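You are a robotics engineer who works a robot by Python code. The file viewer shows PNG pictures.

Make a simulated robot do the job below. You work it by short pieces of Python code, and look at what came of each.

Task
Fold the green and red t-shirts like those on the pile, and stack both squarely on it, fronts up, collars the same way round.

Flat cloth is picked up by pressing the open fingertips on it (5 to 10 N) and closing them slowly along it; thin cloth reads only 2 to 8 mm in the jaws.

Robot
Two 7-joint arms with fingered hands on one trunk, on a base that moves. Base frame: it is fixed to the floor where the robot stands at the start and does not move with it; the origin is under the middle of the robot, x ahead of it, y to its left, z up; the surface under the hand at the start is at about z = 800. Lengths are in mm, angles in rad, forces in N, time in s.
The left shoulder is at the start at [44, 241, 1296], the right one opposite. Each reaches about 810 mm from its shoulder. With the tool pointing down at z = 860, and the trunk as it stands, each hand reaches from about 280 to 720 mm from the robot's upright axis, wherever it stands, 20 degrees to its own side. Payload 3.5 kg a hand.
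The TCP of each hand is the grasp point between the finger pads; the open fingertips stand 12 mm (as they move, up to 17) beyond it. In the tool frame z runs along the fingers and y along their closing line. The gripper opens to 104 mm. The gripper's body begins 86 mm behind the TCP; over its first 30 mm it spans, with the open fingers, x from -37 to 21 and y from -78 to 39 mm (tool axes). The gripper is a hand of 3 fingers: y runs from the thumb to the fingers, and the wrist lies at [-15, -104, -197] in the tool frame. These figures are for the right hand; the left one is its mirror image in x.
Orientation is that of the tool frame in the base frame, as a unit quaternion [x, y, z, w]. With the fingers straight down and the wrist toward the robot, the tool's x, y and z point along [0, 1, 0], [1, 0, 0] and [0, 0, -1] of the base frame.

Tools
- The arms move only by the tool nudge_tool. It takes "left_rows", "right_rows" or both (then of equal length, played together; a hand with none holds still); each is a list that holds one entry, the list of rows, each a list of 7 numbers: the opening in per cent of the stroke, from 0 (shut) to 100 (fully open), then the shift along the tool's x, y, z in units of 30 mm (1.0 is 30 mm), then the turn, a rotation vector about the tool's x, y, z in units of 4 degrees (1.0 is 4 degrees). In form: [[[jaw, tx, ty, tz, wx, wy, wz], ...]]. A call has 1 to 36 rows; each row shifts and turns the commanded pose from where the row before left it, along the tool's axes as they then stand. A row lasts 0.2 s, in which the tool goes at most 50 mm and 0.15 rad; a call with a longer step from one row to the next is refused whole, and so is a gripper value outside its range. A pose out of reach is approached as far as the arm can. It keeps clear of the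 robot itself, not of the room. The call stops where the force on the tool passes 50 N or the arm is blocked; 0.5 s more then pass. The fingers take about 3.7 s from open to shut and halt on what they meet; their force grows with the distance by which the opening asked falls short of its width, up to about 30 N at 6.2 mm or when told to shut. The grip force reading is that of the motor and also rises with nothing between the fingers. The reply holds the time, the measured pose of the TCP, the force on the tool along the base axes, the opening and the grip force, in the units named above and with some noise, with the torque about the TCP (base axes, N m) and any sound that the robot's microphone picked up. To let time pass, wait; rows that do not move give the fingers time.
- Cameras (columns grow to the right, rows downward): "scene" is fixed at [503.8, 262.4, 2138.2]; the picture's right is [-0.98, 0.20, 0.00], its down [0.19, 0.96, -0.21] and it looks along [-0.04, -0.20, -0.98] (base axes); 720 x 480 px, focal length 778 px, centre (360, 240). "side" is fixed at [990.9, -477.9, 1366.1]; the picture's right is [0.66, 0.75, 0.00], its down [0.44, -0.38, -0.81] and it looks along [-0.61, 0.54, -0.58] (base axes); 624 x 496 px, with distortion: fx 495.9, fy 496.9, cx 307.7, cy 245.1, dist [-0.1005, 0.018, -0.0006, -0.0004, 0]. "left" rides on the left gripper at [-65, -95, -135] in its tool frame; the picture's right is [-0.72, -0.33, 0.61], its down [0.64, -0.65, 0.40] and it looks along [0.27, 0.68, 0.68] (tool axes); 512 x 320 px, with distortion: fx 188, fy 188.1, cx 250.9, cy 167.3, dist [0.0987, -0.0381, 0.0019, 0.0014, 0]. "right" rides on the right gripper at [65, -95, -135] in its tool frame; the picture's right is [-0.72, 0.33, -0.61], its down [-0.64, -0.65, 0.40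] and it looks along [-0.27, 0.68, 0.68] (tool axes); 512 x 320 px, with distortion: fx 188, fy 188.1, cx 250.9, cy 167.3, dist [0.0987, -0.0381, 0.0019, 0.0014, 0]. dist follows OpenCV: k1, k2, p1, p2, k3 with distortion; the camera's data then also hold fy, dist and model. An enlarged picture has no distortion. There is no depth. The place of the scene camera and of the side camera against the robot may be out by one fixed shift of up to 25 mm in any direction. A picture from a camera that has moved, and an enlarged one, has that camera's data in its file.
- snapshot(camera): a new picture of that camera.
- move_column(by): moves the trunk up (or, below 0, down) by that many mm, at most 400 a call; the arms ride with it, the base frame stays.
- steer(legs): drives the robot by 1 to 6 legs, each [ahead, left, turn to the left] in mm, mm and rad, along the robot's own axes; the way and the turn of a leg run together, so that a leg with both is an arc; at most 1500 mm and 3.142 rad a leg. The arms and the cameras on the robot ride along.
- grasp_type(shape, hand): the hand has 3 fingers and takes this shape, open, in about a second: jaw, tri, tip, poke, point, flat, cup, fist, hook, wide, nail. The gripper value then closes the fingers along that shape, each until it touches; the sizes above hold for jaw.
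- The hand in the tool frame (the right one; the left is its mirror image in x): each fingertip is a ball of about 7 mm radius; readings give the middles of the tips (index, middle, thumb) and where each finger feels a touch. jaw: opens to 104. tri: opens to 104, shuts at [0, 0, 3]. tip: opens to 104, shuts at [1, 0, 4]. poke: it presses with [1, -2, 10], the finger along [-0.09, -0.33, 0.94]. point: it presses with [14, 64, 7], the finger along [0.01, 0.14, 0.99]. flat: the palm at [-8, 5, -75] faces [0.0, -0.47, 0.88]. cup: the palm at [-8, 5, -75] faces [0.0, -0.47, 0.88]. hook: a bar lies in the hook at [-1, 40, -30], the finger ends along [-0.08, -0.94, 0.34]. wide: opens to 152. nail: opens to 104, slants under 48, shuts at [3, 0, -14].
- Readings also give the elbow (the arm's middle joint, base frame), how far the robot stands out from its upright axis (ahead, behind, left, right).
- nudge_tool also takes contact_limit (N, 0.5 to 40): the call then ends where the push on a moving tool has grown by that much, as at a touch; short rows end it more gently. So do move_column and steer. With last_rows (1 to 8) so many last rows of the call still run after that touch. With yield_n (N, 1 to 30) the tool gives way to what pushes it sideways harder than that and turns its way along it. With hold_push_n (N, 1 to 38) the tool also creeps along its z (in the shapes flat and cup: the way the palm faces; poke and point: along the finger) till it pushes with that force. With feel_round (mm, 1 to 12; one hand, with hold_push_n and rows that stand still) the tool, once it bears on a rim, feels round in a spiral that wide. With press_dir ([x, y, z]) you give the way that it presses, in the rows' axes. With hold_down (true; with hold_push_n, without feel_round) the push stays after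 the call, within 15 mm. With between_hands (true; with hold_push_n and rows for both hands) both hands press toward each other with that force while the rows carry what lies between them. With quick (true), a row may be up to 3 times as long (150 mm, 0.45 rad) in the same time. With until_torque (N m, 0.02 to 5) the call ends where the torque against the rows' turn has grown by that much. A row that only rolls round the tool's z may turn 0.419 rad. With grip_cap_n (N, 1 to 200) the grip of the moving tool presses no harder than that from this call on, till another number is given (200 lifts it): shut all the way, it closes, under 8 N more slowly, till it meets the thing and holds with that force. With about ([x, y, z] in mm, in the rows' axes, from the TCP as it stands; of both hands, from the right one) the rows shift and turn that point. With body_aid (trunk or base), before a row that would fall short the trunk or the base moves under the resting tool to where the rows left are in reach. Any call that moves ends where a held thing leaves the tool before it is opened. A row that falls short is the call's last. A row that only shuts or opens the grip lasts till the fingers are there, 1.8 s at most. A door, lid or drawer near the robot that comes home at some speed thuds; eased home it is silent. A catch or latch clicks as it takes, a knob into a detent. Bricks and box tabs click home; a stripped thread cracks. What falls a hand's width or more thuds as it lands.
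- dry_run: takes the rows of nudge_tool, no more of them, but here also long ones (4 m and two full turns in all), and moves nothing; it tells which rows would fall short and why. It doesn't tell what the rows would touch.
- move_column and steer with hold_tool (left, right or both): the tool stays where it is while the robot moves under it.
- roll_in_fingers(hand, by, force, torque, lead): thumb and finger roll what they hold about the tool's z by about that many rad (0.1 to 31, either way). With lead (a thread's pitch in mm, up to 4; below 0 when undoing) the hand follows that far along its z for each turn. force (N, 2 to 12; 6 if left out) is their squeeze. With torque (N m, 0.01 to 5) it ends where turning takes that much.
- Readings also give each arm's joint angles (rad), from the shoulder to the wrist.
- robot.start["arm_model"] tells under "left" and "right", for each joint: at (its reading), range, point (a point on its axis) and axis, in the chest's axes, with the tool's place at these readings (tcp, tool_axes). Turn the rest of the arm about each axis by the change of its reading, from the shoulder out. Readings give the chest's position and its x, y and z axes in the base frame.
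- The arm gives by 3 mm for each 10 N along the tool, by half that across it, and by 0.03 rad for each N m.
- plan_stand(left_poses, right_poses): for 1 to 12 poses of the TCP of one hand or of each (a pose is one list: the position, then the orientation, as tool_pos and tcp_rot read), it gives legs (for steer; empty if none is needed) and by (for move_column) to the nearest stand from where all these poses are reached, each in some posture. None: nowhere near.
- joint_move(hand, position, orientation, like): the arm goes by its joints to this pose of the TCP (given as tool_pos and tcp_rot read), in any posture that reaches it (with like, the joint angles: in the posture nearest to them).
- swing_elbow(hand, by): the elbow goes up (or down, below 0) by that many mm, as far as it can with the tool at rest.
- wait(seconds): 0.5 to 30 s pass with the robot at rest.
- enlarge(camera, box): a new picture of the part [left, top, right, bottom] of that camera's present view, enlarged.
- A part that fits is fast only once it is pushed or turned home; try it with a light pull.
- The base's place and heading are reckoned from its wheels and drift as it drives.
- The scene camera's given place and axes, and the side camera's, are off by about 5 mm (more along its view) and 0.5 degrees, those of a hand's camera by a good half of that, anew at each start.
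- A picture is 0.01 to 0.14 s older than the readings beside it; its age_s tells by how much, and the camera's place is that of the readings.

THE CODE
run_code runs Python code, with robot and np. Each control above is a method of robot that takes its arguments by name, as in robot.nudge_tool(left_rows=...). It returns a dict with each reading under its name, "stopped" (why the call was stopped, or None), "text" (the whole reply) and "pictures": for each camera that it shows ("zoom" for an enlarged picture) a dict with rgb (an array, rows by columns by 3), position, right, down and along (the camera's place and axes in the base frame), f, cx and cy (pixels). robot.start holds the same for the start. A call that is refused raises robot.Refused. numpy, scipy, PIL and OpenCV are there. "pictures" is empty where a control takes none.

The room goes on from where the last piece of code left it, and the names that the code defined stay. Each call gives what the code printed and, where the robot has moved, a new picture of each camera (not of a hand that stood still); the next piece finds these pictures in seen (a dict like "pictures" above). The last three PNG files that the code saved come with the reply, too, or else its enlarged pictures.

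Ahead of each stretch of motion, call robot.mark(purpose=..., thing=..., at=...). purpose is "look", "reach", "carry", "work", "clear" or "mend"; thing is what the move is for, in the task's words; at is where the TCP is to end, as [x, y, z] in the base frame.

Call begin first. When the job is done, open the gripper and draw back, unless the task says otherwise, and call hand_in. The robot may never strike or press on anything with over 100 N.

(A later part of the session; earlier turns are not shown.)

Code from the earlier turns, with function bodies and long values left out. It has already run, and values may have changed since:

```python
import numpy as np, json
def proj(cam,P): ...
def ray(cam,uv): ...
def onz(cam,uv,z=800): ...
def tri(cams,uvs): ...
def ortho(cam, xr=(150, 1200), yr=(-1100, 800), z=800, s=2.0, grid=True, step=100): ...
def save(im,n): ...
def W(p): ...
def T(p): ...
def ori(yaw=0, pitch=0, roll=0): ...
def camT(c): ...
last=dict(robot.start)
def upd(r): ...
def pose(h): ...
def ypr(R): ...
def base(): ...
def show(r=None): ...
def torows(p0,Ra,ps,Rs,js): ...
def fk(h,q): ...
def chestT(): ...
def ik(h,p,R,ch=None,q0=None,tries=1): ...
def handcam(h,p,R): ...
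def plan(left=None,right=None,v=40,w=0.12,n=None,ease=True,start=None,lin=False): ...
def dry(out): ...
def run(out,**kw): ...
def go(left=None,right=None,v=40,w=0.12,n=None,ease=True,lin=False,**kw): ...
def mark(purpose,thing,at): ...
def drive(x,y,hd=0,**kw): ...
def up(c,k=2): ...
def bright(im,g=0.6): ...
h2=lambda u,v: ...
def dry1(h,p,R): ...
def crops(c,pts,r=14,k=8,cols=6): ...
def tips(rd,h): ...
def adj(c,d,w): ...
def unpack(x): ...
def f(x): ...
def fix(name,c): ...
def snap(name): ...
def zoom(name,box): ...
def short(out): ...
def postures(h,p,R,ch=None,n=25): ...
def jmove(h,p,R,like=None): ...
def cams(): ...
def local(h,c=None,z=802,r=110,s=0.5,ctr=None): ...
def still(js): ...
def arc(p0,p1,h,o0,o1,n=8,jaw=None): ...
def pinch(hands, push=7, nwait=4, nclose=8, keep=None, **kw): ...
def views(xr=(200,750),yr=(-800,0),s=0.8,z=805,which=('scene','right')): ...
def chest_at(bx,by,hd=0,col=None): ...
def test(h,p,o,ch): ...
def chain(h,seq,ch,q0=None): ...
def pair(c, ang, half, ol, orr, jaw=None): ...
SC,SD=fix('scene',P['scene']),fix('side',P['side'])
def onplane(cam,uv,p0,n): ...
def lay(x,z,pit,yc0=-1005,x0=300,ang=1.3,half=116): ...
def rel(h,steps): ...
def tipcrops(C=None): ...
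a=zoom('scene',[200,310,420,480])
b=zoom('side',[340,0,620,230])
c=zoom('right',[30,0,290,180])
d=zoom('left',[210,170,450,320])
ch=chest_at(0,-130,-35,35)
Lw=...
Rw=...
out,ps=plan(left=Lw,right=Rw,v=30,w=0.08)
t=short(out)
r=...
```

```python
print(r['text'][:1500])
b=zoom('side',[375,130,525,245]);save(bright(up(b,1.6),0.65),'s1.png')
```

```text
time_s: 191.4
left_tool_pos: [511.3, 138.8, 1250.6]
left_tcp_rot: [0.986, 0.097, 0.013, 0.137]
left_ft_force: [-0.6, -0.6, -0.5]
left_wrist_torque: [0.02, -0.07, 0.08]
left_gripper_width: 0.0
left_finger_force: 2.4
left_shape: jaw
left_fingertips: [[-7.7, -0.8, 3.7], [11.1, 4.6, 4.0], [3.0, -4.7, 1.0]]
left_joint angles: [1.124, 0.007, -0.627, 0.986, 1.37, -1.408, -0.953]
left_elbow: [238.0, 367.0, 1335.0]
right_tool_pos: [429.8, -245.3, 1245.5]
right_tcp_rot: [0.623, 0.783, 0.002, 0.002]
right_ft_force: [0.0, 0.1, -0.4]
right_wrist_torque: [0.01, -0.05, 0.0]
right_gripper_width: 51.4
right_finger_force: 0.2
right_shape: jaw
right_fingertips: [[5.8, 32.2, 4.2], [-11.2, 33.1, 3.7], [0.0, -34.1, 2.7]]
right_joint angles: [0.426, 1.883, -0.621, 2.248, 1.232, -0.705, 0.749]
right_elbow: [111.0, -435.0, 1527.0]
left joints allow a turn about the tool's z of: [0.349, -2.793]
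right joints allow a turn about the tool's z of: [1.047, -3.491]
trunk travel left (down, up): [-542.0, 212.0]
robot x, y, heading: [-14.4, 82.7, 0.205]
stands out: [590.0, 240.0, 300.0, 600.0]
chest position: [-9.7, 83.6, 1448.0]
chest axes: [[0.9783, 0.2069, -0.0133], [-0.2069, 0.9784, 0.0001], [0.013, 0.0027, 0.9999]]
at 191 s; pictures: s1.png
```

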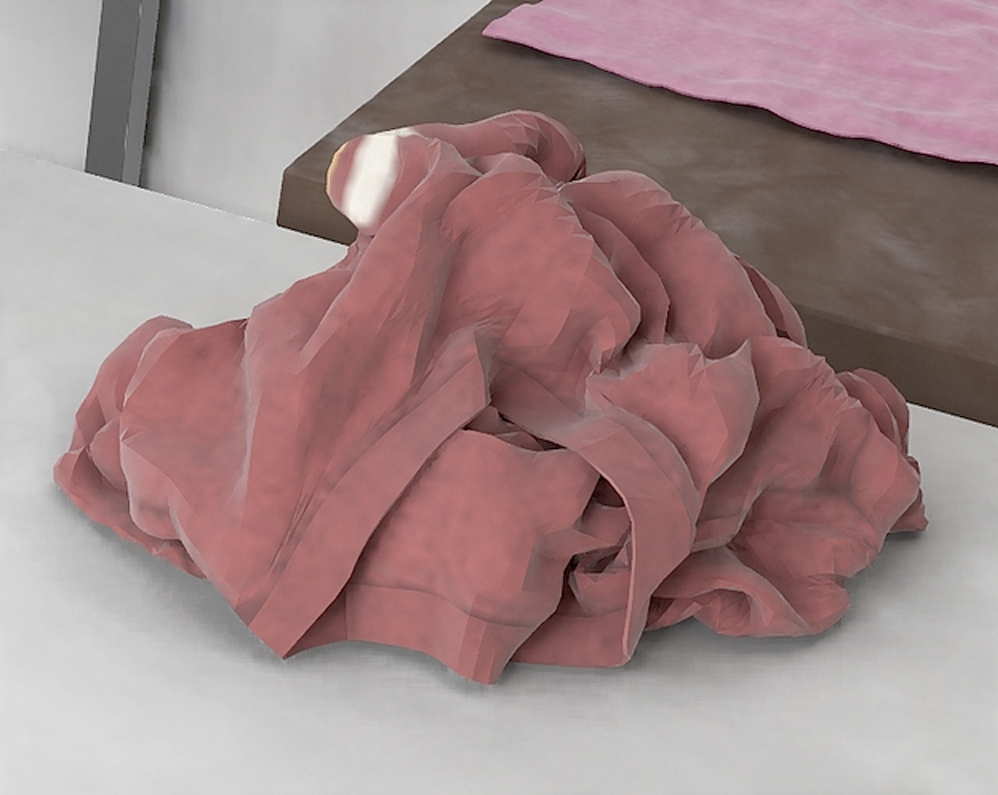

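```python
mark('mend','red t-shirt: both shoulders',[450,180,820])
r=drive(0,-90,40);show(r)
r=upd(robot.move_column(by=-220));show(r)
out,ps=plan(left=[([410,130,1020],ori(15,5),40),([410,60,990],ori(70,0),55)],right=[([620,-60,1010],ori(65,0),52),([680,60,990],ori(85,0),55)],v=36,w=0.135)
t=short(out);print(len(out['left']),t)
if 'fall short' not in t:
    r=run(out);show(r);print(last['left_fingertips'])
```

```text
stopped: None
left [ 439.16  208.73 1250.3 ] ypr [-50.67  15.79   0.07] F [ 0.25 -0.26 -0.6 ] w 0.0 gf 3.3 elbow [  89.85  280.   1334.  ]
right [ 549.1  -168.18 1245.6 ] ypr [41.19  0.25 -0.04] F [-0.41 -0.01 -0.5 ] w 51.4 gf 0.0 elbow [ 357.16 -487.15 1527.  ]
t 193.8 base [  2.79 -90.31] 39.91 chest [   5.78  -85.76 1448.  ] [0.602, 0.799, -0.014]
stopped: None
left [ 439.1   208.02 1031.3 ] ypr [-50.67  15.79   0.07] F [-0.33 -0.54  0.2 ] w 0.0 gf 3.1 elbow [ 101.75  291.64 1077.  ]
right [ 549.38 -168.75 1026.2 ] ypr [41.19  0.36 -0.  ] F [ 0.54 -0.33 -0.5 ] w 51.4 gf 0.0 elbow [ 355.11 -469.24 1344.  ]
t 197.2 base [  2.82 -90.62] 39.91 chest [  32.36  -64.26 1228.6 ] [0.598, 0.794, -0.11]
18 every row is in reach
stopped: None
left [409.15  60.39 989.4 ] ypr [69.86 -0.11 -0.12] F [-0.19  0.04  0.4 ] w 56.4 gf 0.1 elbow [ 187.94  188.77 1186.  ]
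right [679.29  60.   990.1 ] ypr [84.88  0.1  -0.24] F [ 0.29 -0.07  0.2 ] w 55.3 gf 0.1 elbow [ 485.79 -230.4  1118.  ]
t 201.4 base [  2.84 -90.52] 39.91 chest [  32.21  -64.02 1227.5 ] [0.598, 0.794, -0.111]
[[-5.9, 35.1, 4.3], [11.1, 35.4, 4.3], [-0.5, -35.9, 3.2]]
at 201 s; pictures: scene, right, left, side
```

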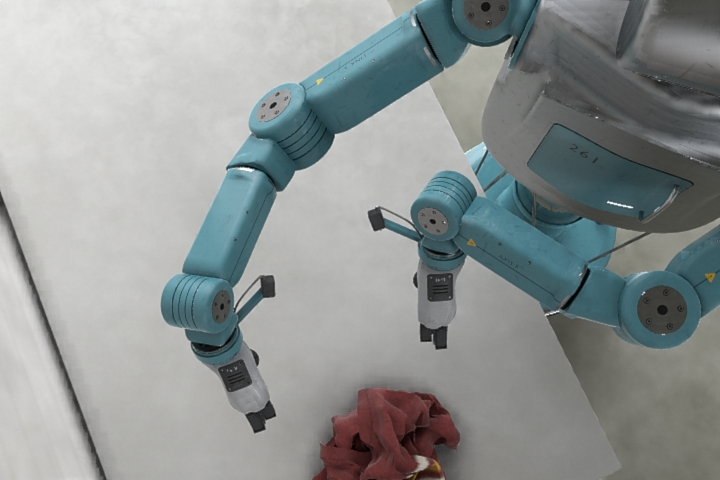

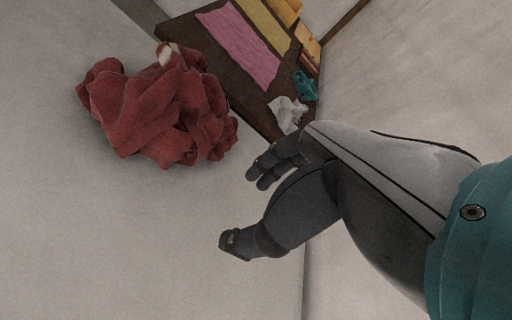

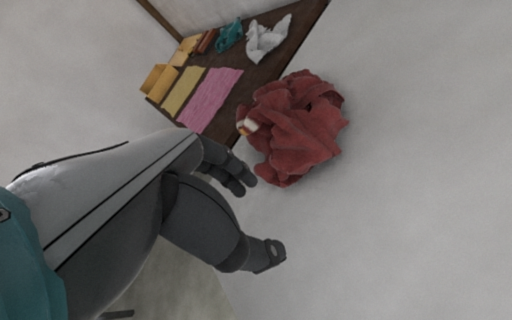

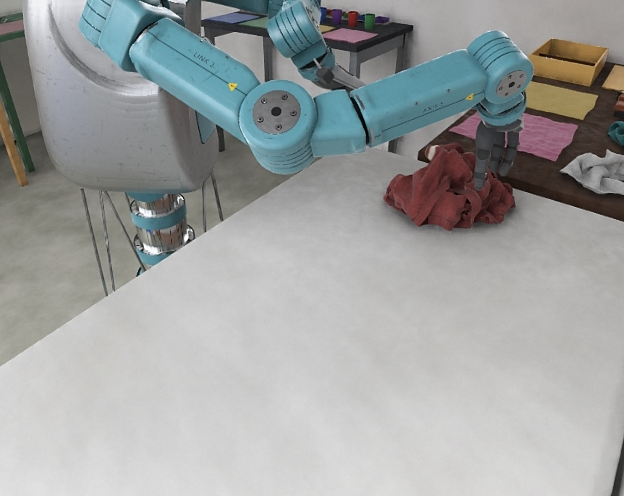

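```python
zs=zoom('scene',[300,375,470,480]);zr_=zoom('right',[70,40,250,180]);zl=zoom('left',[215,60,365,195]);zd=b
save(bright(ortho(zs,(380,720),(120,340),z=825,s=0.33,step=20),0.6),'s1.png');save(bright(up(zr_,2.2),0.55),'s2.png');save(bright(up(zl,2.2),0.55),'s3.png')
```

```text
at 201 s; pictures: s1.png, s2.png, s3.png
```

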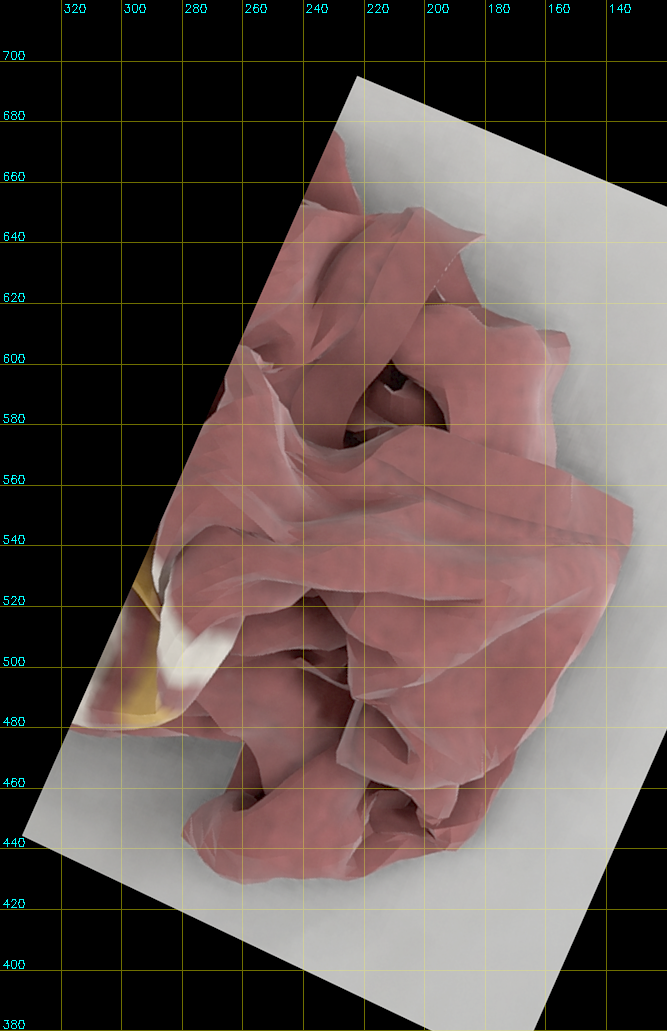

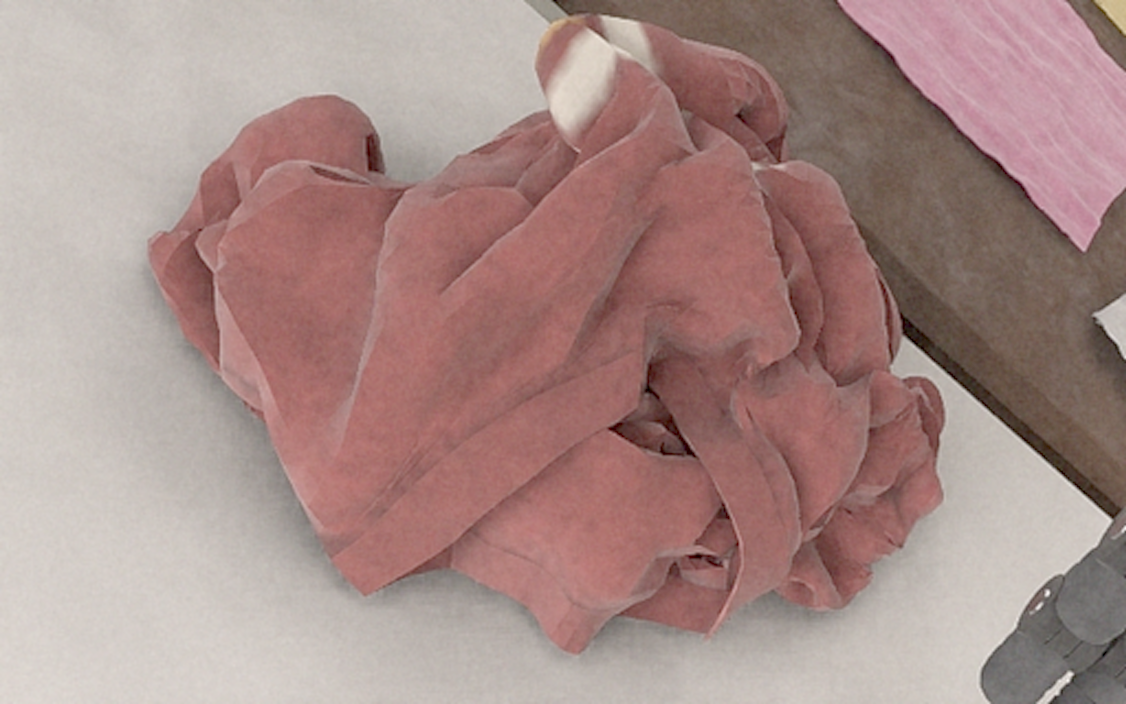

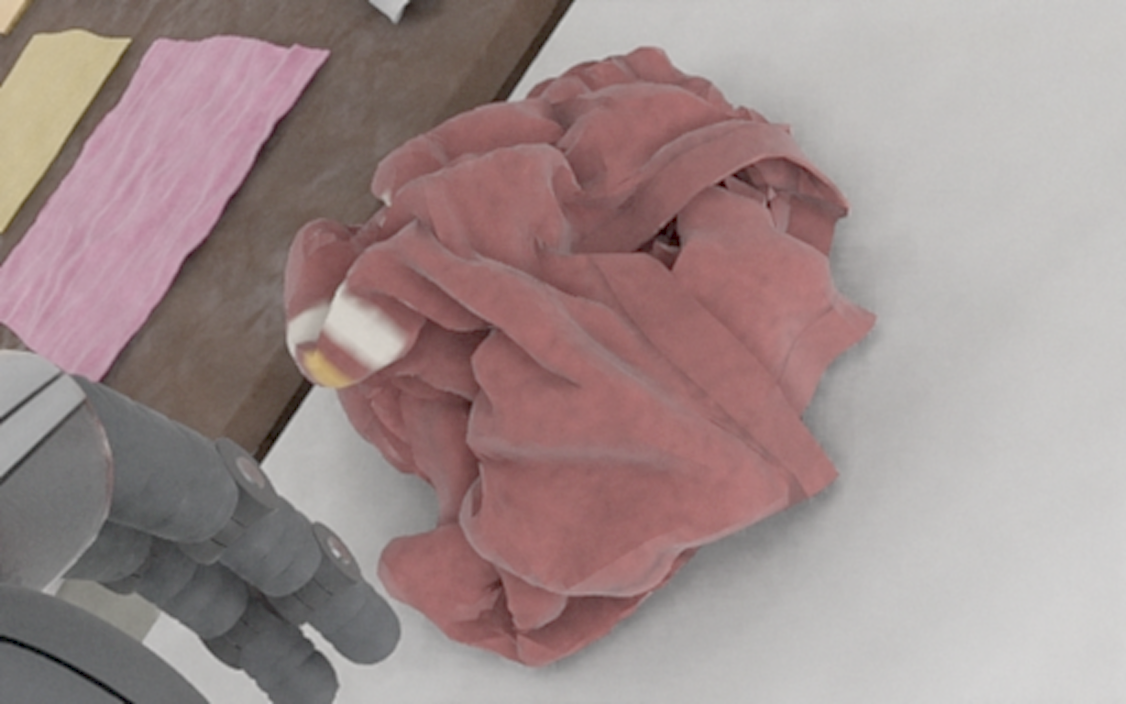

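```python
def T2(cs,uvs,ks): 
    p,e=tri(cs,[(np.array(u,float)+.5)/k-.5 for u,k in zip(uvs,ks)]);return p.round(1),np.round(e,1)
print('collar tip hand',T2([zr_,zl],[(365,595),(838,474)],[2.2,2.2]))
print('collar tip fixed',onz(zd,np.array([285,657])/1.6,806))
print('tip2 hand',T2([zr_,zl],[(708,637),(848,210)],[2.2,2.2]))
print('sh corner',T2([zr_,zl],[(222,372),(575,597)],[2.2,2.2]))
print('sh mid',T2([zr_,zl],[(268,425),(690,548)],[2.2,2.2]))
print('sh up',T2([zr_,zl],[(216,262),(495,565)],[2.2,2.2]))
print('sh top',T2([zr_,zl],[(275,167),(462,515)],[2.2,2.2]))
print('low corner',T2([zr_,zl],[(150,245),(535,665)],[2.2,2.2]))
for n,xy,uv in [('collar tip',(552,131),(285,657)),('sh corner',(465,178),(132,522)),('low corner',(440,190),(55,470))]:
    print(n,tri([zs,zd],[proj(zs,np.array([*xy,825.])),np.array(uv)/1.6]))
```

```text
collar tip hand (array([548. , 125.4, 801.3]), array([1.8, 1.8]))
collar tip fixed [555.98 128.46 806.  ]
tip2 hand (array([640.2, 176. , 813.3]), array([2., 2.]))
sh corner (array([467.1, 179.7, 793.9]), array([8.8, 8.8]))
sh mid (array([499.3, 147.4, 816.5]), array([1.9, 1.9]))
sh up (array([458.7, 184.5, 837. ]), array([9.9, 9.9]))
sh top (array([464.1, 192.5, 867.8]), array([2.9, 2.9]))
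low corner (array([434. , 185.6, 801.3]), array([2.7, 2.7]))
collar tip (array([553.41, 131.21, 803.79]), [np.float64(1.4440198638033825), np.float64(1.4440198638032171)])
sh corner (array([468.88, 180.78, 800.09]), [np.float64(5.921848469758039), np.float64(5.92184846975809)])
low corner (array([439.01, 190.97, 804.38]), [np.float64(0.8106984573067552), np.float64(0.8106984573067965)])
at 201 s; pictures: none, as the robot has not moved
```

```python
g=np.array([479.,168,0])
out,ps=plan(left=[([455,130,930],ori(58,0),52),(g+[-3,-3,875],ori(53,0),50),(g+[0,0,826],ori(53,3),50)],v=24)
t=short(out);print(t)
if 'fall short' not in t:
    mark('reach','red t-shirt: near shoulder',g+[0,0,826])
    r=run(out);show(r)
    a=zoom('right',[70,40,250,180]);save(bright(up(a,2),0.55),'s2.png')
```

```text
every row is in reach
stopped: None
left [478.93 168.73 826.6 ] ypr [52.95  3.1   0.31] F [ 0.08 -0.12  1.6 ] w 52.8 gf 0.1 elbow [ 154.95  201.47 1090.  ]
right [679.32  59.68 990.  ] ypr [84.88  0.11 -0.12] F [-0.14 -0.17 -0.2 ] w 55.3 gf 0.1 elbow [ 485.79 -230.4  1118.  ]
t 204.3 base [  2.84 -90.52] 39.91 chest [  32.18  -64.11 1227.7 ] [0.598, 0.794, -0.11]
at 204 s; pictures: scene, left, side, s2.png
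```

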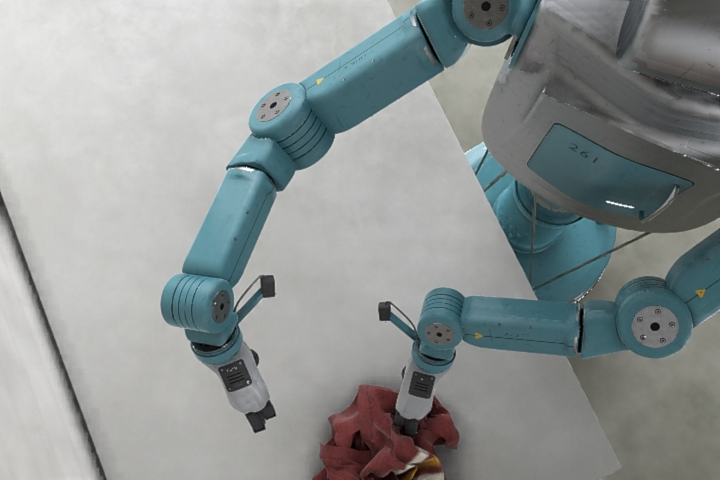

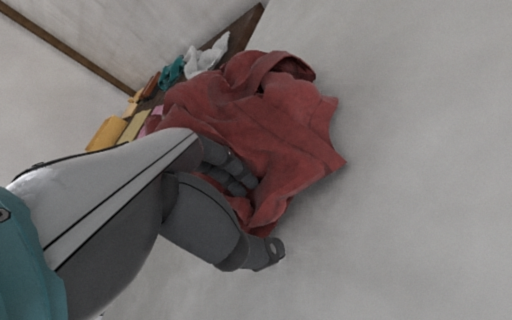

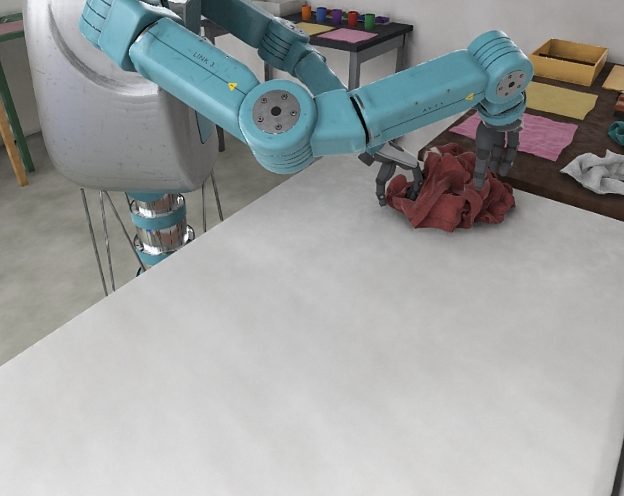

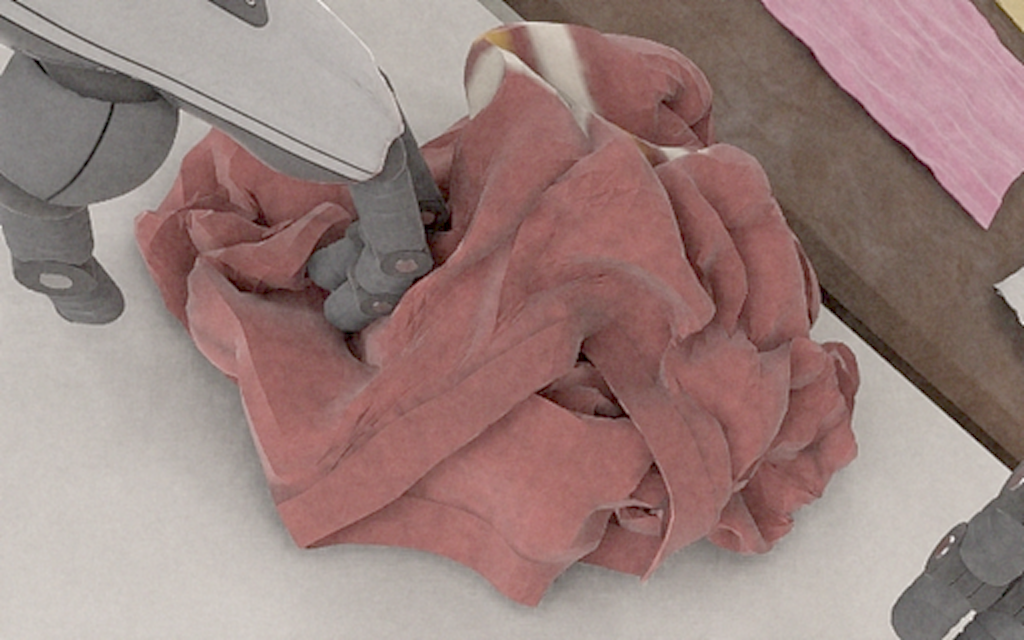

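```python
rows=still(list(np.linspace(50,0,11)[1:])+[0,0])
for row in rows[:10]: row[2]=0.5*24/10/30; row[3]=0.3/30
r=run({'left':rows},grip_cap_n=24);show(r);print(last['left_fingertips'])
mark('work','red t-shirt: draw the shoulders out of the heap',[330,-60,900])
p=pose('left')[0]
r=go(left=[(p+[-10,-12,35],ori(53,3),0),(p+[-45,-60,85],ori(53,3),0)],v=18);show(r);print(last['left_fingertips'])
a=zoom('left',[200,130,340,260]);save(bright(up(a,1.6),0.55),'s2.png')
```

```text
stopped: None
left [486.11 178.16 824.  ] ypr [52.95  2.98  0.29] F [0.31 0.03 1.1 ] w 0.0 gf 23.4 elbow [ 156.98  196.9  1092.  ]
right [679.44  59.76 989.6 ] ypr [84.88  0.11 -0.12] F [ 0.   0.  -0.6] w 55.3 gf 0.1 elbow [ 485.79 -230.4  1118.  ]
t 207.1 base [  2.84 -90.52] 39.91 chest [  32.3   -64.04 1227.7 ] [0.598, 0.794, -0.11]
[[-5.6, 3.6, 3.2], [11.4, 0.7, 3.7], [-0.1, -10.7, 4.4]]
stopped: None
left [440.93 118.45 908.6 ] ypr [52.97  3.22 -0.25] F [ 0.19  0.37 -0.1 ] w 0.0 gf 23.8 elbow [ 154.91  228.15 1109.  ]
right [679.37  59.88 989.5 ] ypr [84.88  0.11 -0.12] F [-0.52  0.43  0.1 ] w 55.3 gf 0.1 elbow [ 485.79 -230.4  1119.  ]
t 209.5 base [  2.84 -90.52] 39.91 chest [  32.3   -64.04 1228.3 ] [0.598, 0.794, -0.11]
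[[-5.6, 3.6, 3.2], [12.8, 0.0, 2.2], [-0.5, -10.2, 2.8]]
at 210 s; pictures: scene, left, side, s2.png
```

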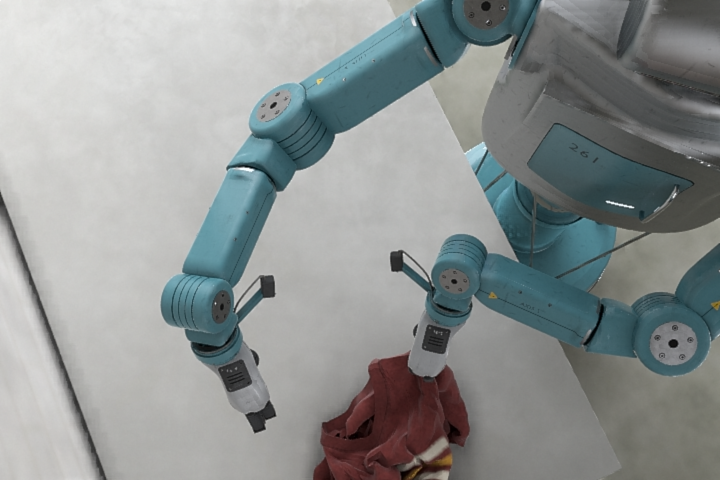

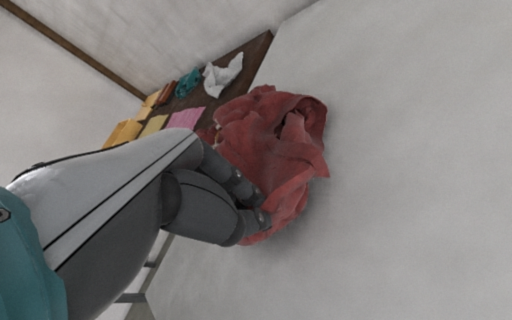

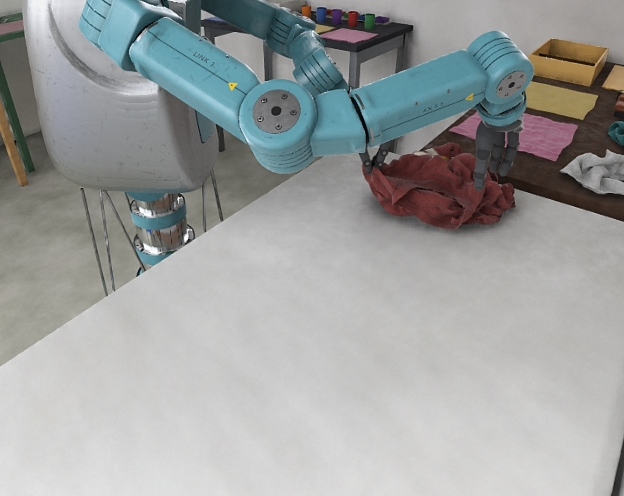

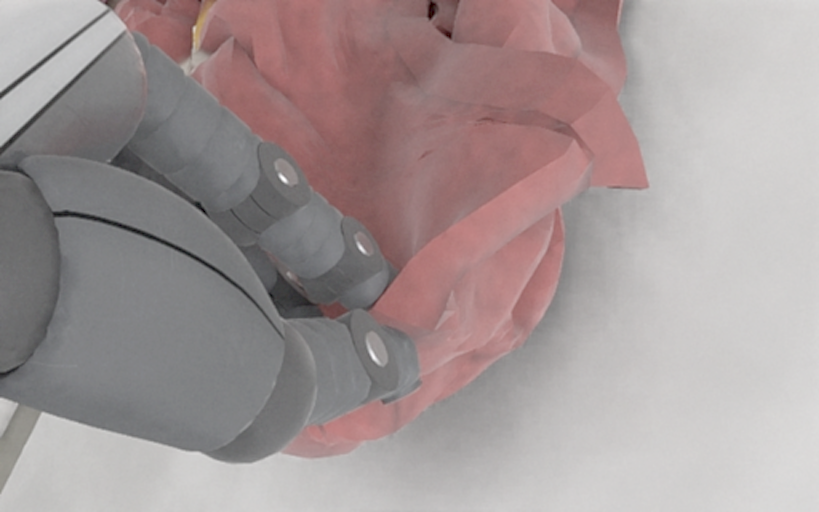

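```python
for tgt in ([330,110,1060],[350,120,1060]):
    out,ps=plan(left=[([390,110,980],ori(55,8),0),(tgt,ori(58,14),0)],v=18)
    t=short(out);print(t)
    if 'fall short' not in t:
        r=run(out);show(r);print(last['left_fingertips'])
        zr_=zoom('right',[20,20,260,190]);zd=zoom('side',[350,110,530,250]);zs=zoom('scene',[290,340,500,480])
        save(bright(up(zr_,2),0.55),'s1.png');save(bright(up(zd,1.6),0.6),'s2.png');save(bright(up(zs,1.4),0.6),'s3.png');break
```

```text
every row is in reach
stopped: None
left [ 330.76  110.47 1060.7 ] ypr [57.78 13.89  0.5 ] F [ 0.76  0.65 -0.1 ] w 0.0 gf 24.1 elbow [ 163.12  254.99 1284.  ]
right [679.46  59.86 989.6 ] ypr [84.88  0.11 -0.12] F [-0.37  0.19 -0.2 ] w 55.3 gf 0.1 elbow [ 485.79 -230.4  1118.  ]
t 213.6 base [  2.84 -90.52] 39.91 chest [  32.54  -63.89 1227.1 ] [0.598, 0.794, -0.111]
[[-5.6, 3.6, 3.2], [13.5, -0.8, 3.3], [0.4, -8.9, 3.2]]
at 214 s; pictures: scene, left, side, s1.png, s2.png, s3.png
```

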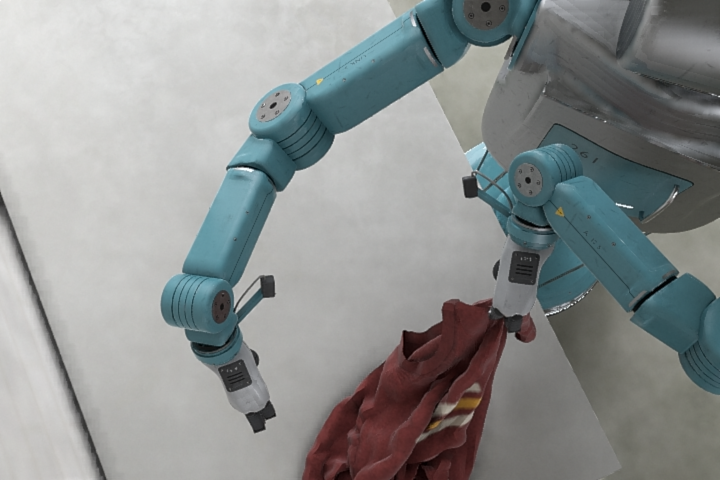

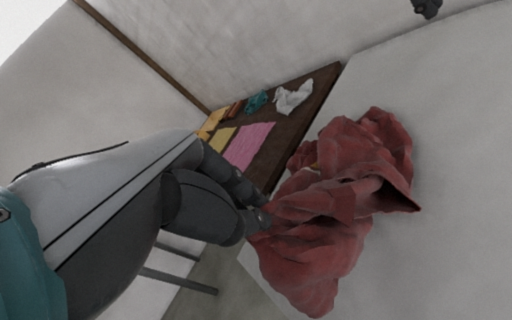

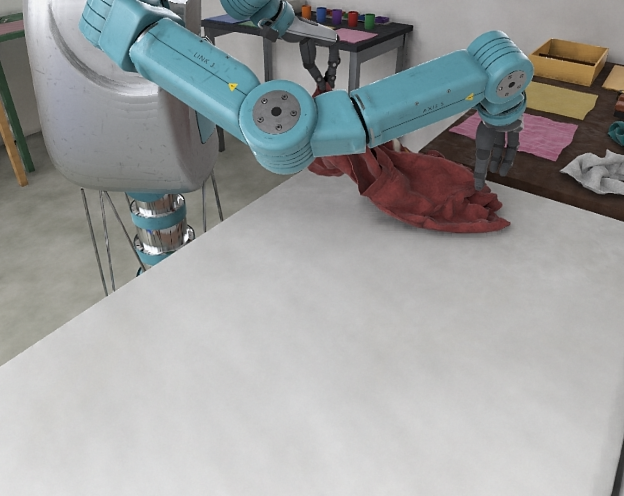

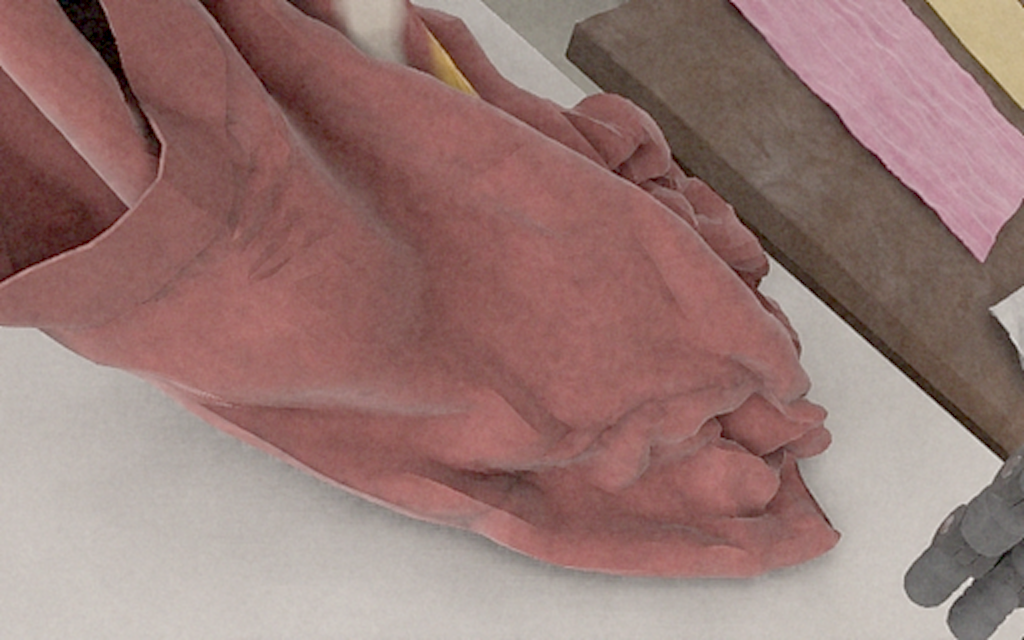

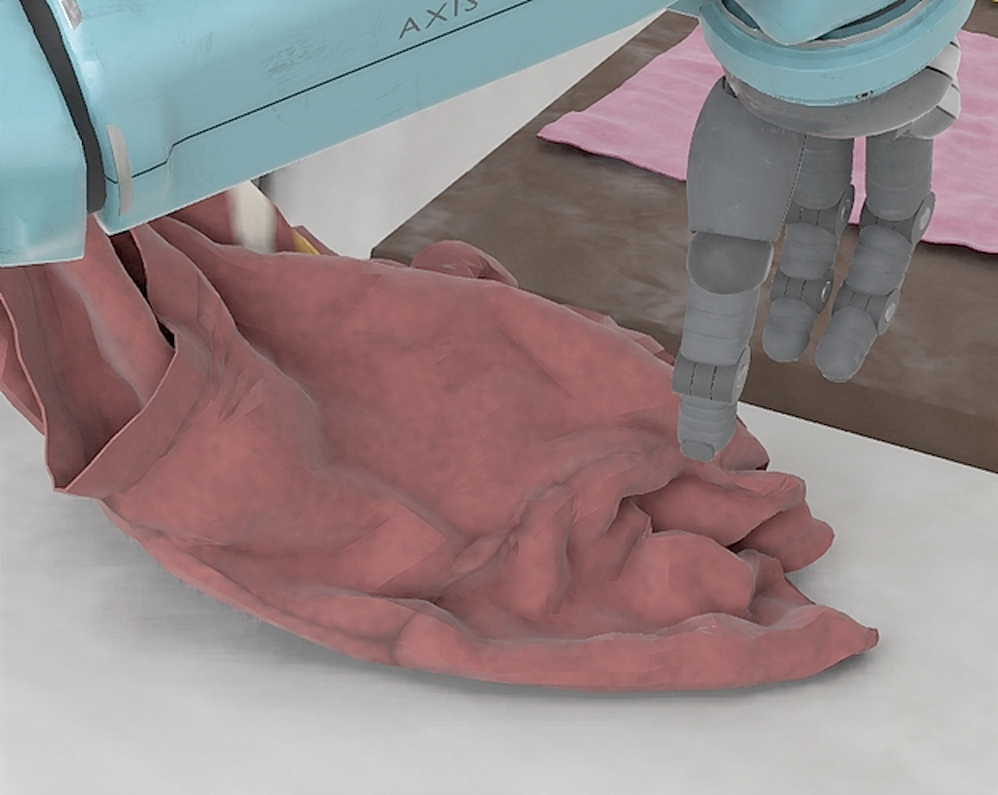

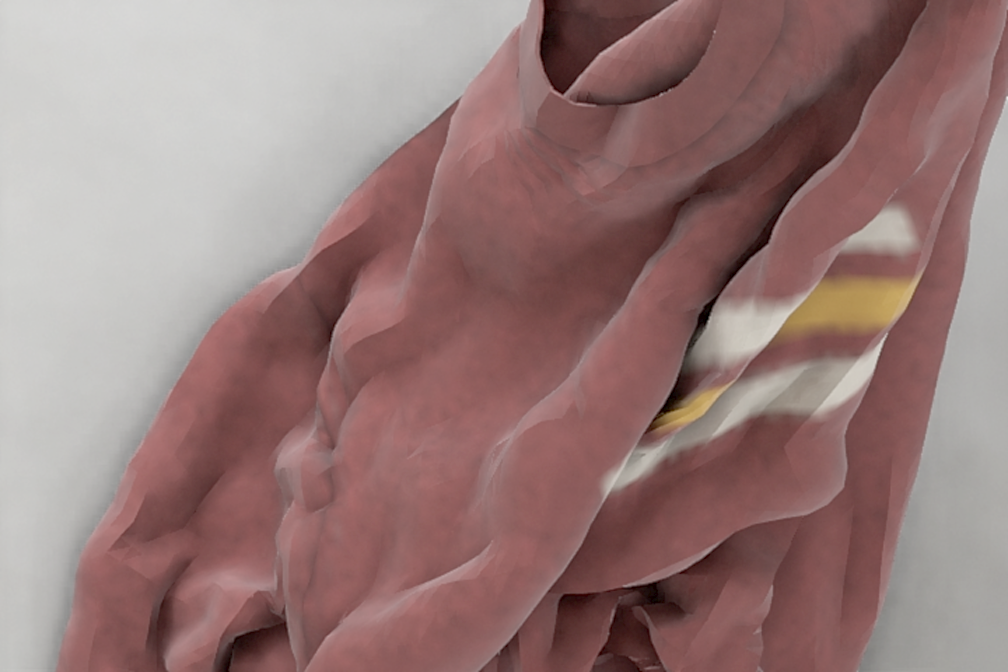

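```python
print('armhole fixed',T2([zs,zd],[(298,268),(398,655)],[1.4,1.6]))
print('armhole mixed',T2([zs,zd,adj(zr_,np.array([5.,5,0]),np.zeros(3))],[(298,268),(398,655),(476,528)],[1.4,1.6,2]))
print('hand only z810',[onz(zr_,np.array(u)/2,z).round() for u,z in[((476,528),808),((838,540),803),((320,480),830),((620,573),805)]])
print('fixed',[onz(zs,np.array(u)/1.4,z).round() for u,z in[((298,268),808),((215,320),805),((370,180),830),((455,100),860)]])
```

```text
armhole fixed (array([564.4, 134.1, 807. ]), array([0.6, 0.6]))
armhole mixed (array([564.5, 134.1, 807. ]), array([0.4, 0.8, 0.4]))
hand only z810 [array([560., 129., 808.]), array([705., 246., 803.]), array([517., 102., 830.]), array([617., 149., 805.])]
fixed [array([565., 134., 808.]), array([598., 139., 805.]), array([530., 117., 830.]), array([494., 106., 860.])]
at 214 s; pictures: none, as the robot has not moved
```

```python
g=np.array([545.,146,0])
out,ps=plan(right=[([590,105,910],ori(100,0),52),(g+[0,-4,860],ori(108,0),52),(g+[0,0,817],ori(108,2),52)],v=26)
t=short(out);print(t)
if 'fall short' not in t:
    mark('reach','red t-shirt: far shoulder',g+[0,0,815])
    r=run(out);show(r)
    r=pinch(['right'],push=6,nwait=5,nclose=10,keep={'right':0.0},grip_cap_n=24);print(last['right_fingertips'],last['left_fingertips'])
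    a=zoom('right',[170,130,310,260]);save(bright(up(a,1.6),0.55),'s2.png')
```

```text
every row is in reach
stopped: None
left [ 331.15  110.38 1060.2 ] ypr [57.95 13.86  0.01] F [ 1.23  0.44 -0.6 ] w 0.0 gf 23.6 elbow [ 163.34  255.97 1283.  ]
right [543.57 145.5  817.3 ] ypr [108.29   2.09   0.25] F [-0.58 -0.28  1.3 ] w 54.2 gf 0.1 elbow [ 432.96 -183.4  1035.  ]
t 219.7 base [  2.84 -90.52] 39.91 chest [  32.52  -63.99 1227.2 ] [0.598, 0.794, -0.111]
stopped: None
left [ 330.93  110.33 1060.2 ] ypr [57.95 13.86  0.01] F [ 1.59  0.66 -0.7 ] w 0.0 gf 23.7 elbow [ 163.34  255.97 1283.  ]
right [544.05 145.8  814.7 ] ypr [108.3    2.39   0.05] F [-0.88 -1.13  4.3 ] w 54.2 gf 0.0 elbow [ 432.21 -182.21 1035.  ]
t 220.9 base [  2.84 -90.52] 39.91 chest [  32.18  -64.11 1227.3 ] [0.598, 0.794, -0.111]
stopped: None
left [ 330.83  110.35 1060.3 ] ypr [57.95 13.86  0.01] F [ 1.57  0.56 -0.4 ] w 0.0 gf 23.8 elbow [ 163.34  255.97 1283.  ]
right [545.31 146.84 813.8 ] ypr [108.08   2.39   0.05] F [0.55 0.59 5.5 ] w 7.3 gf 23.9 elbow [ 432.43 -181.23 1035.  ]
t 226.0 base [  2.94 -90.55] 39.91 chest [  32.21  -64.02 1227.3 ] [0.598, 0.794, -0.111]
[[8.7, 8.8, 2.7], [-11.0, 11.3, 2.4], [1.8, -5.2, 1.1]] [[-5.6, 3.6, 3.2], [13.5, -0.8, 3.3], [0.4, -8.9, 3.2]]
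at 226 s; pictures: scene, right, side, s2.png
```

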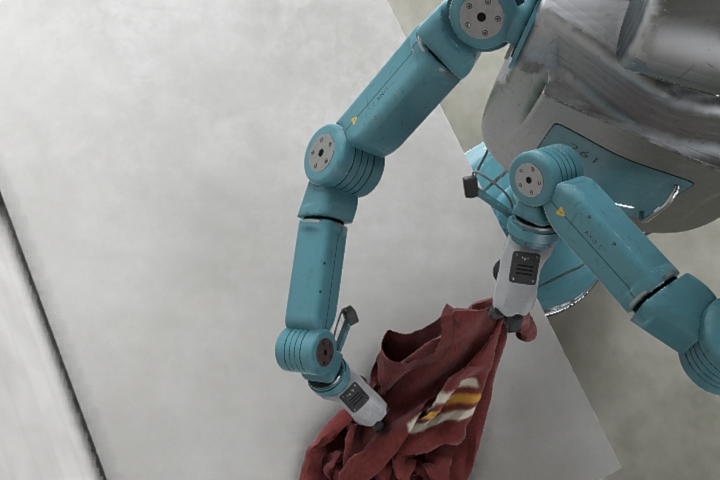

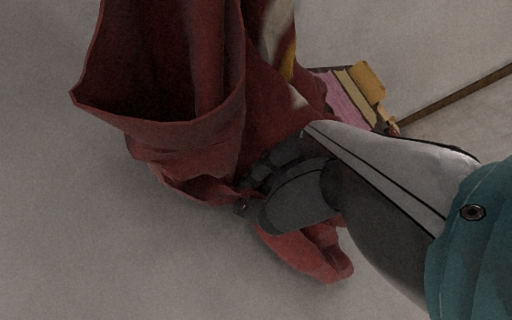

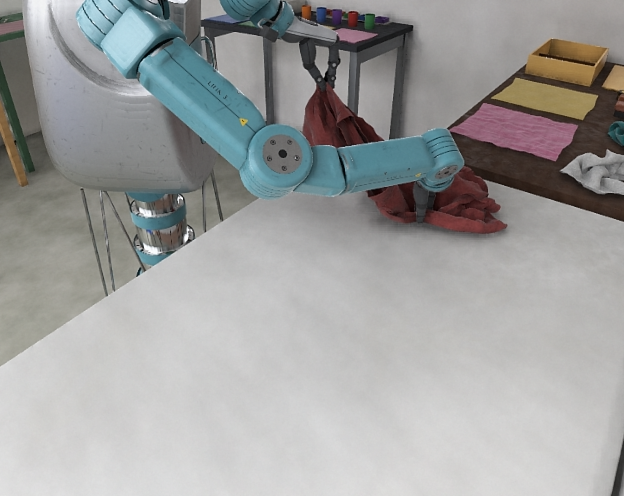

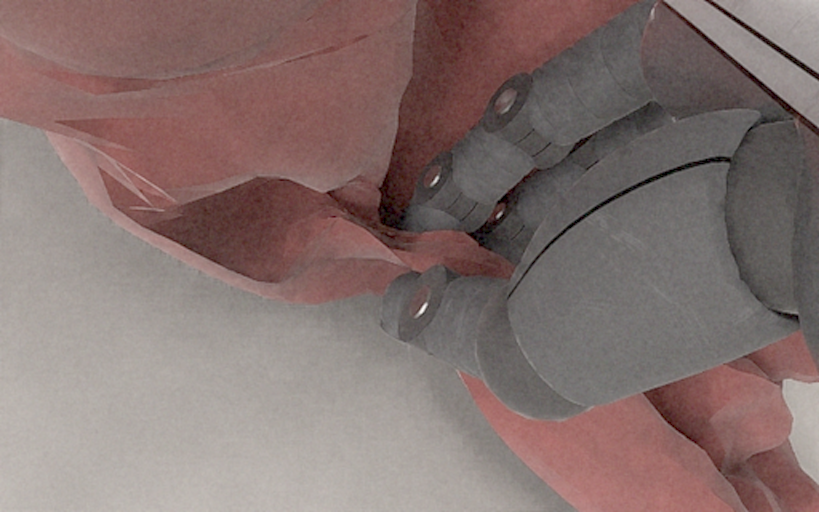

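```python
def pairpath(l1,r1,ol1,or1,n=5,ol0=None,or0=None):
    l0,r0=pose('left')[0],pose('right')[0];l1=np.array(l1,float);r1=np.array(r1,float)
    a0=ypr(pose('left')[1]);b0=ypr(pose('right')[1])
    d0,d1=l0-r0,l1-r1;Lw=[];Rw=[]
    for k in range(1,n+1):
        s=k/n;c=(l0+r0)/2*(1-s)+(l1+r1)/2*s;d=d0*(1-s)+d1*s;d*=(np.linalg.norm(d0)*(1-s)+np.linalg.norm(d1)*s)/np.linalg.norm(d)
        Lw.append((c+d/2,ori(*(a0*(1-s)+np.array(ol1)*s)),None));Rw.append((c-d/2,ori(*(b0*(1-s)+np.array(or1)*s)),None))
    return Lw,Rw
Lw,Rw=pairpath([322,200,1200],[620,68,1200],(56,28,0),(78,28,0))
out,ps=plan(left=Lw,right=Rw,v=22,w=0.08)
t=short(out);print(len(out['left']),t)
if 'fall short' not in t:
    mark('work','red t-shirt: hang it from both shoulders',[620,68,1560])
    r=run(out);show(r);print(last['right_fingertips'],last['left_fingertips'])
```

```text
21 every row is in reach
stopped: None
left [ 322.63  199.85 1200.2 ] ypr [55.88 27.86  0.27] F [1.13 0.46 0.8 ] w 0.0 gf 23.9 elbow [  66.7  273.  1430. ]
right [ 619.     70.44 1197.1 ] ypr [78.09 27.29 -0.24] F [-1.91 -0.28  0.7 ] w 1.4 gf 23.8 elbow [ 486.84 -283.99 1133.  ]
t 230.7 base [  2.84 -90.52] 39.91 chest [  32.54  -63.89 1227.7 ] [0.598, 0.794, -0.111]
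[[9.7, 5.1, 3.3], [-11.8, 10.9, 4.1], [-3.8, -1.9, 0.5]] [[-5.6, 3.6, 3.2], [13.5, -0.8, 3.3], [0.4, -8.9, 3.2]]
at 231 s; pictures: scene, right, left, side
```

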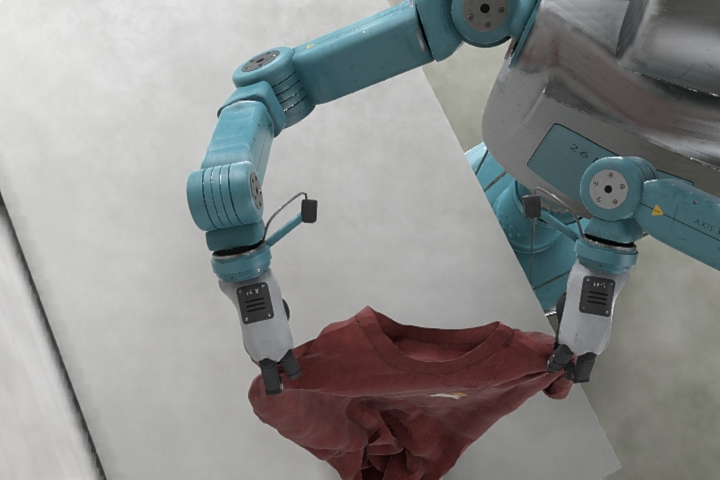

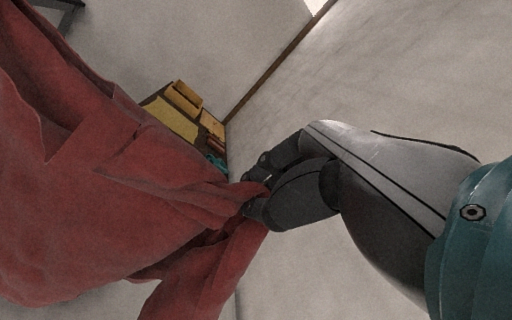

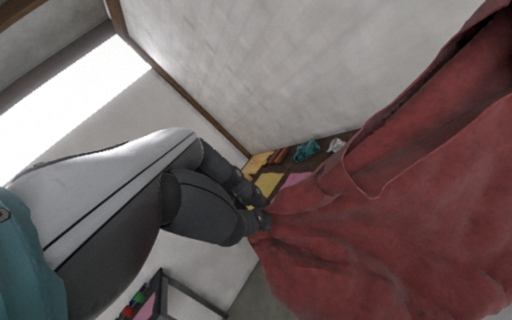

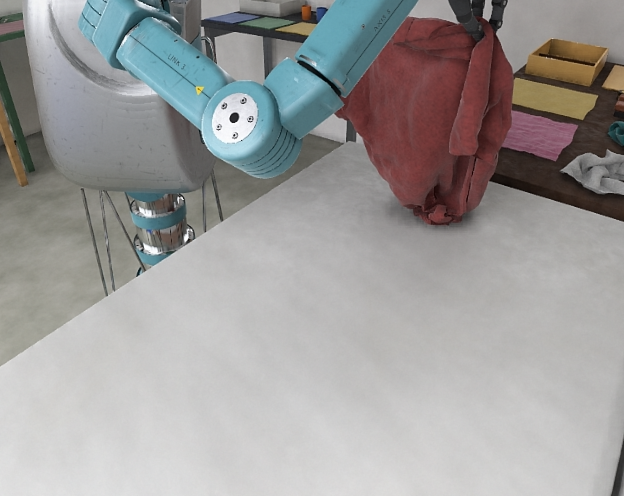

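```python
r=upd(robot.move_column(by=370));show(r);print(last['right_fingertips'],last['left_fingertips'])
```

```text
stopped: None
left [ 323.26  199.91 1569.6 ] ypr [55.84 27.95  0.42] F [1.35 0.51 0.8 ] w 0.0 gf 23.6 elbow [  67.94  296.31 1716.  ]
right [ 619.43   70.96 1566.2 ] ypr [78.09 27.65 -0.25] F [-2.17  0.39 -0.3 ] w 1.4 gf 24.0 elbow [ 461.42 -274.06 1508.  ]
t 237.0 base [  2.84 -90.52] 39.91 chest [   2.4  -89.3 1597.9] [0.602, 0.799, -0.001]
[[9.7, 5.1, 3.3], [-11.8, 10.9, 4.1], [-3.8, -1.9, 0.5]] [[-5.6, 3.6, 3.2], [13.5, -0.8, 3.3], [0.4, -8.9, 3.2]]
at 237 s; pictures: scene, right, left, side
```

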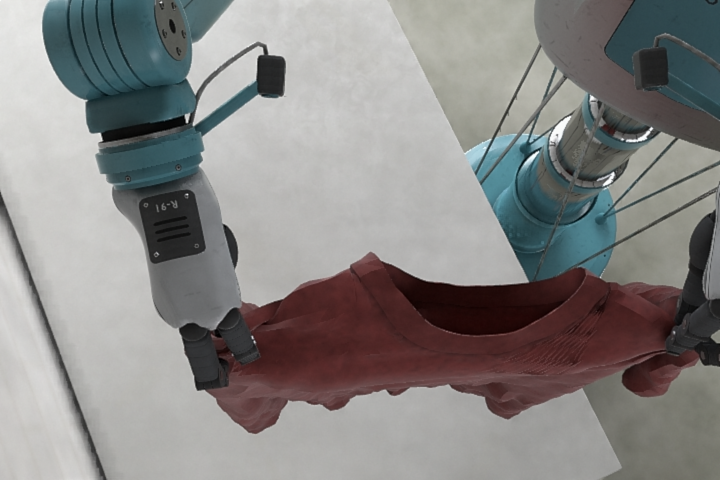

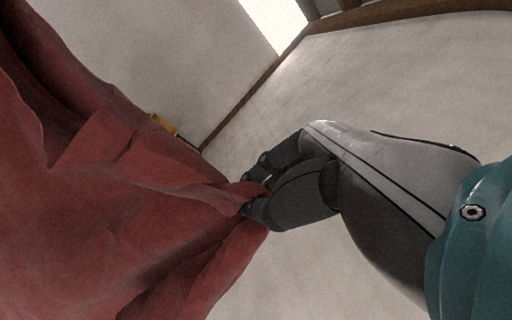

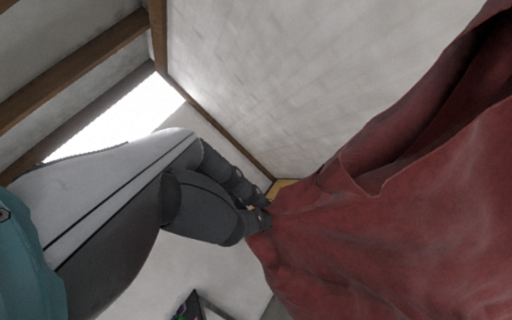

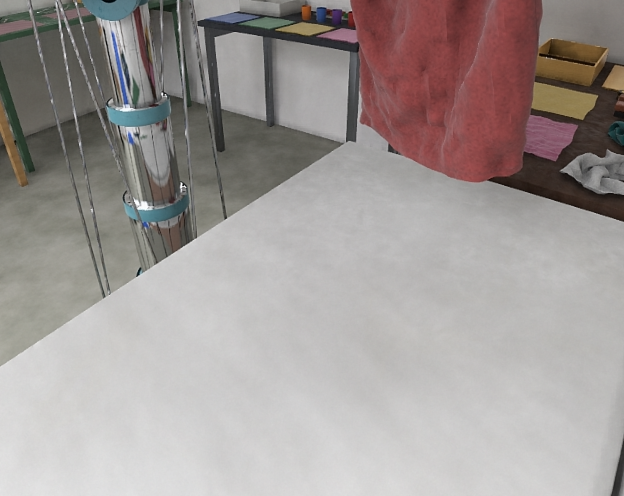

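```python
zd=zoom('side',[335,0,565,190]);save(bright(up(zd,1.6),0.6),'s2.png')
pl,pr=pose('left')[0],pose('right')[0];d=pl-pr;n=np.array([d[1],-d[0],0]);n/=np.linalg.norm(n)
for uv in [(360,122),(392,150),(440,173),(480,181),(520,172),(540,10),(352,10)]: 
    q=onplane(SD,uv,pl+[5,5,0],n);print(uv,q,'along',(q-(pl+pr)/2)@d/np.linalg.norm(d))
```

```text
(360, 122) [370.14 186.67 965.86] along 106.90203467402105
(392, 150) [471.03 142.75 946.1 ] along -3.340180103217784
(440, 173) [594.1   89.16 956.18] along -137.46020284296418
(480, 181) [675.34  53.79 981.93] along -225.78303340014548
(520, 172) [ 737.43   26.75 1029.02] along -293.00259480621395
(540, 10) [ 709.58   38.88 1249.82] along -260.31460715148535
(352, 10) [ 326.09  205.86 1180.48] along 157.20657397974367
at 238 s; pictures: s2.png
```

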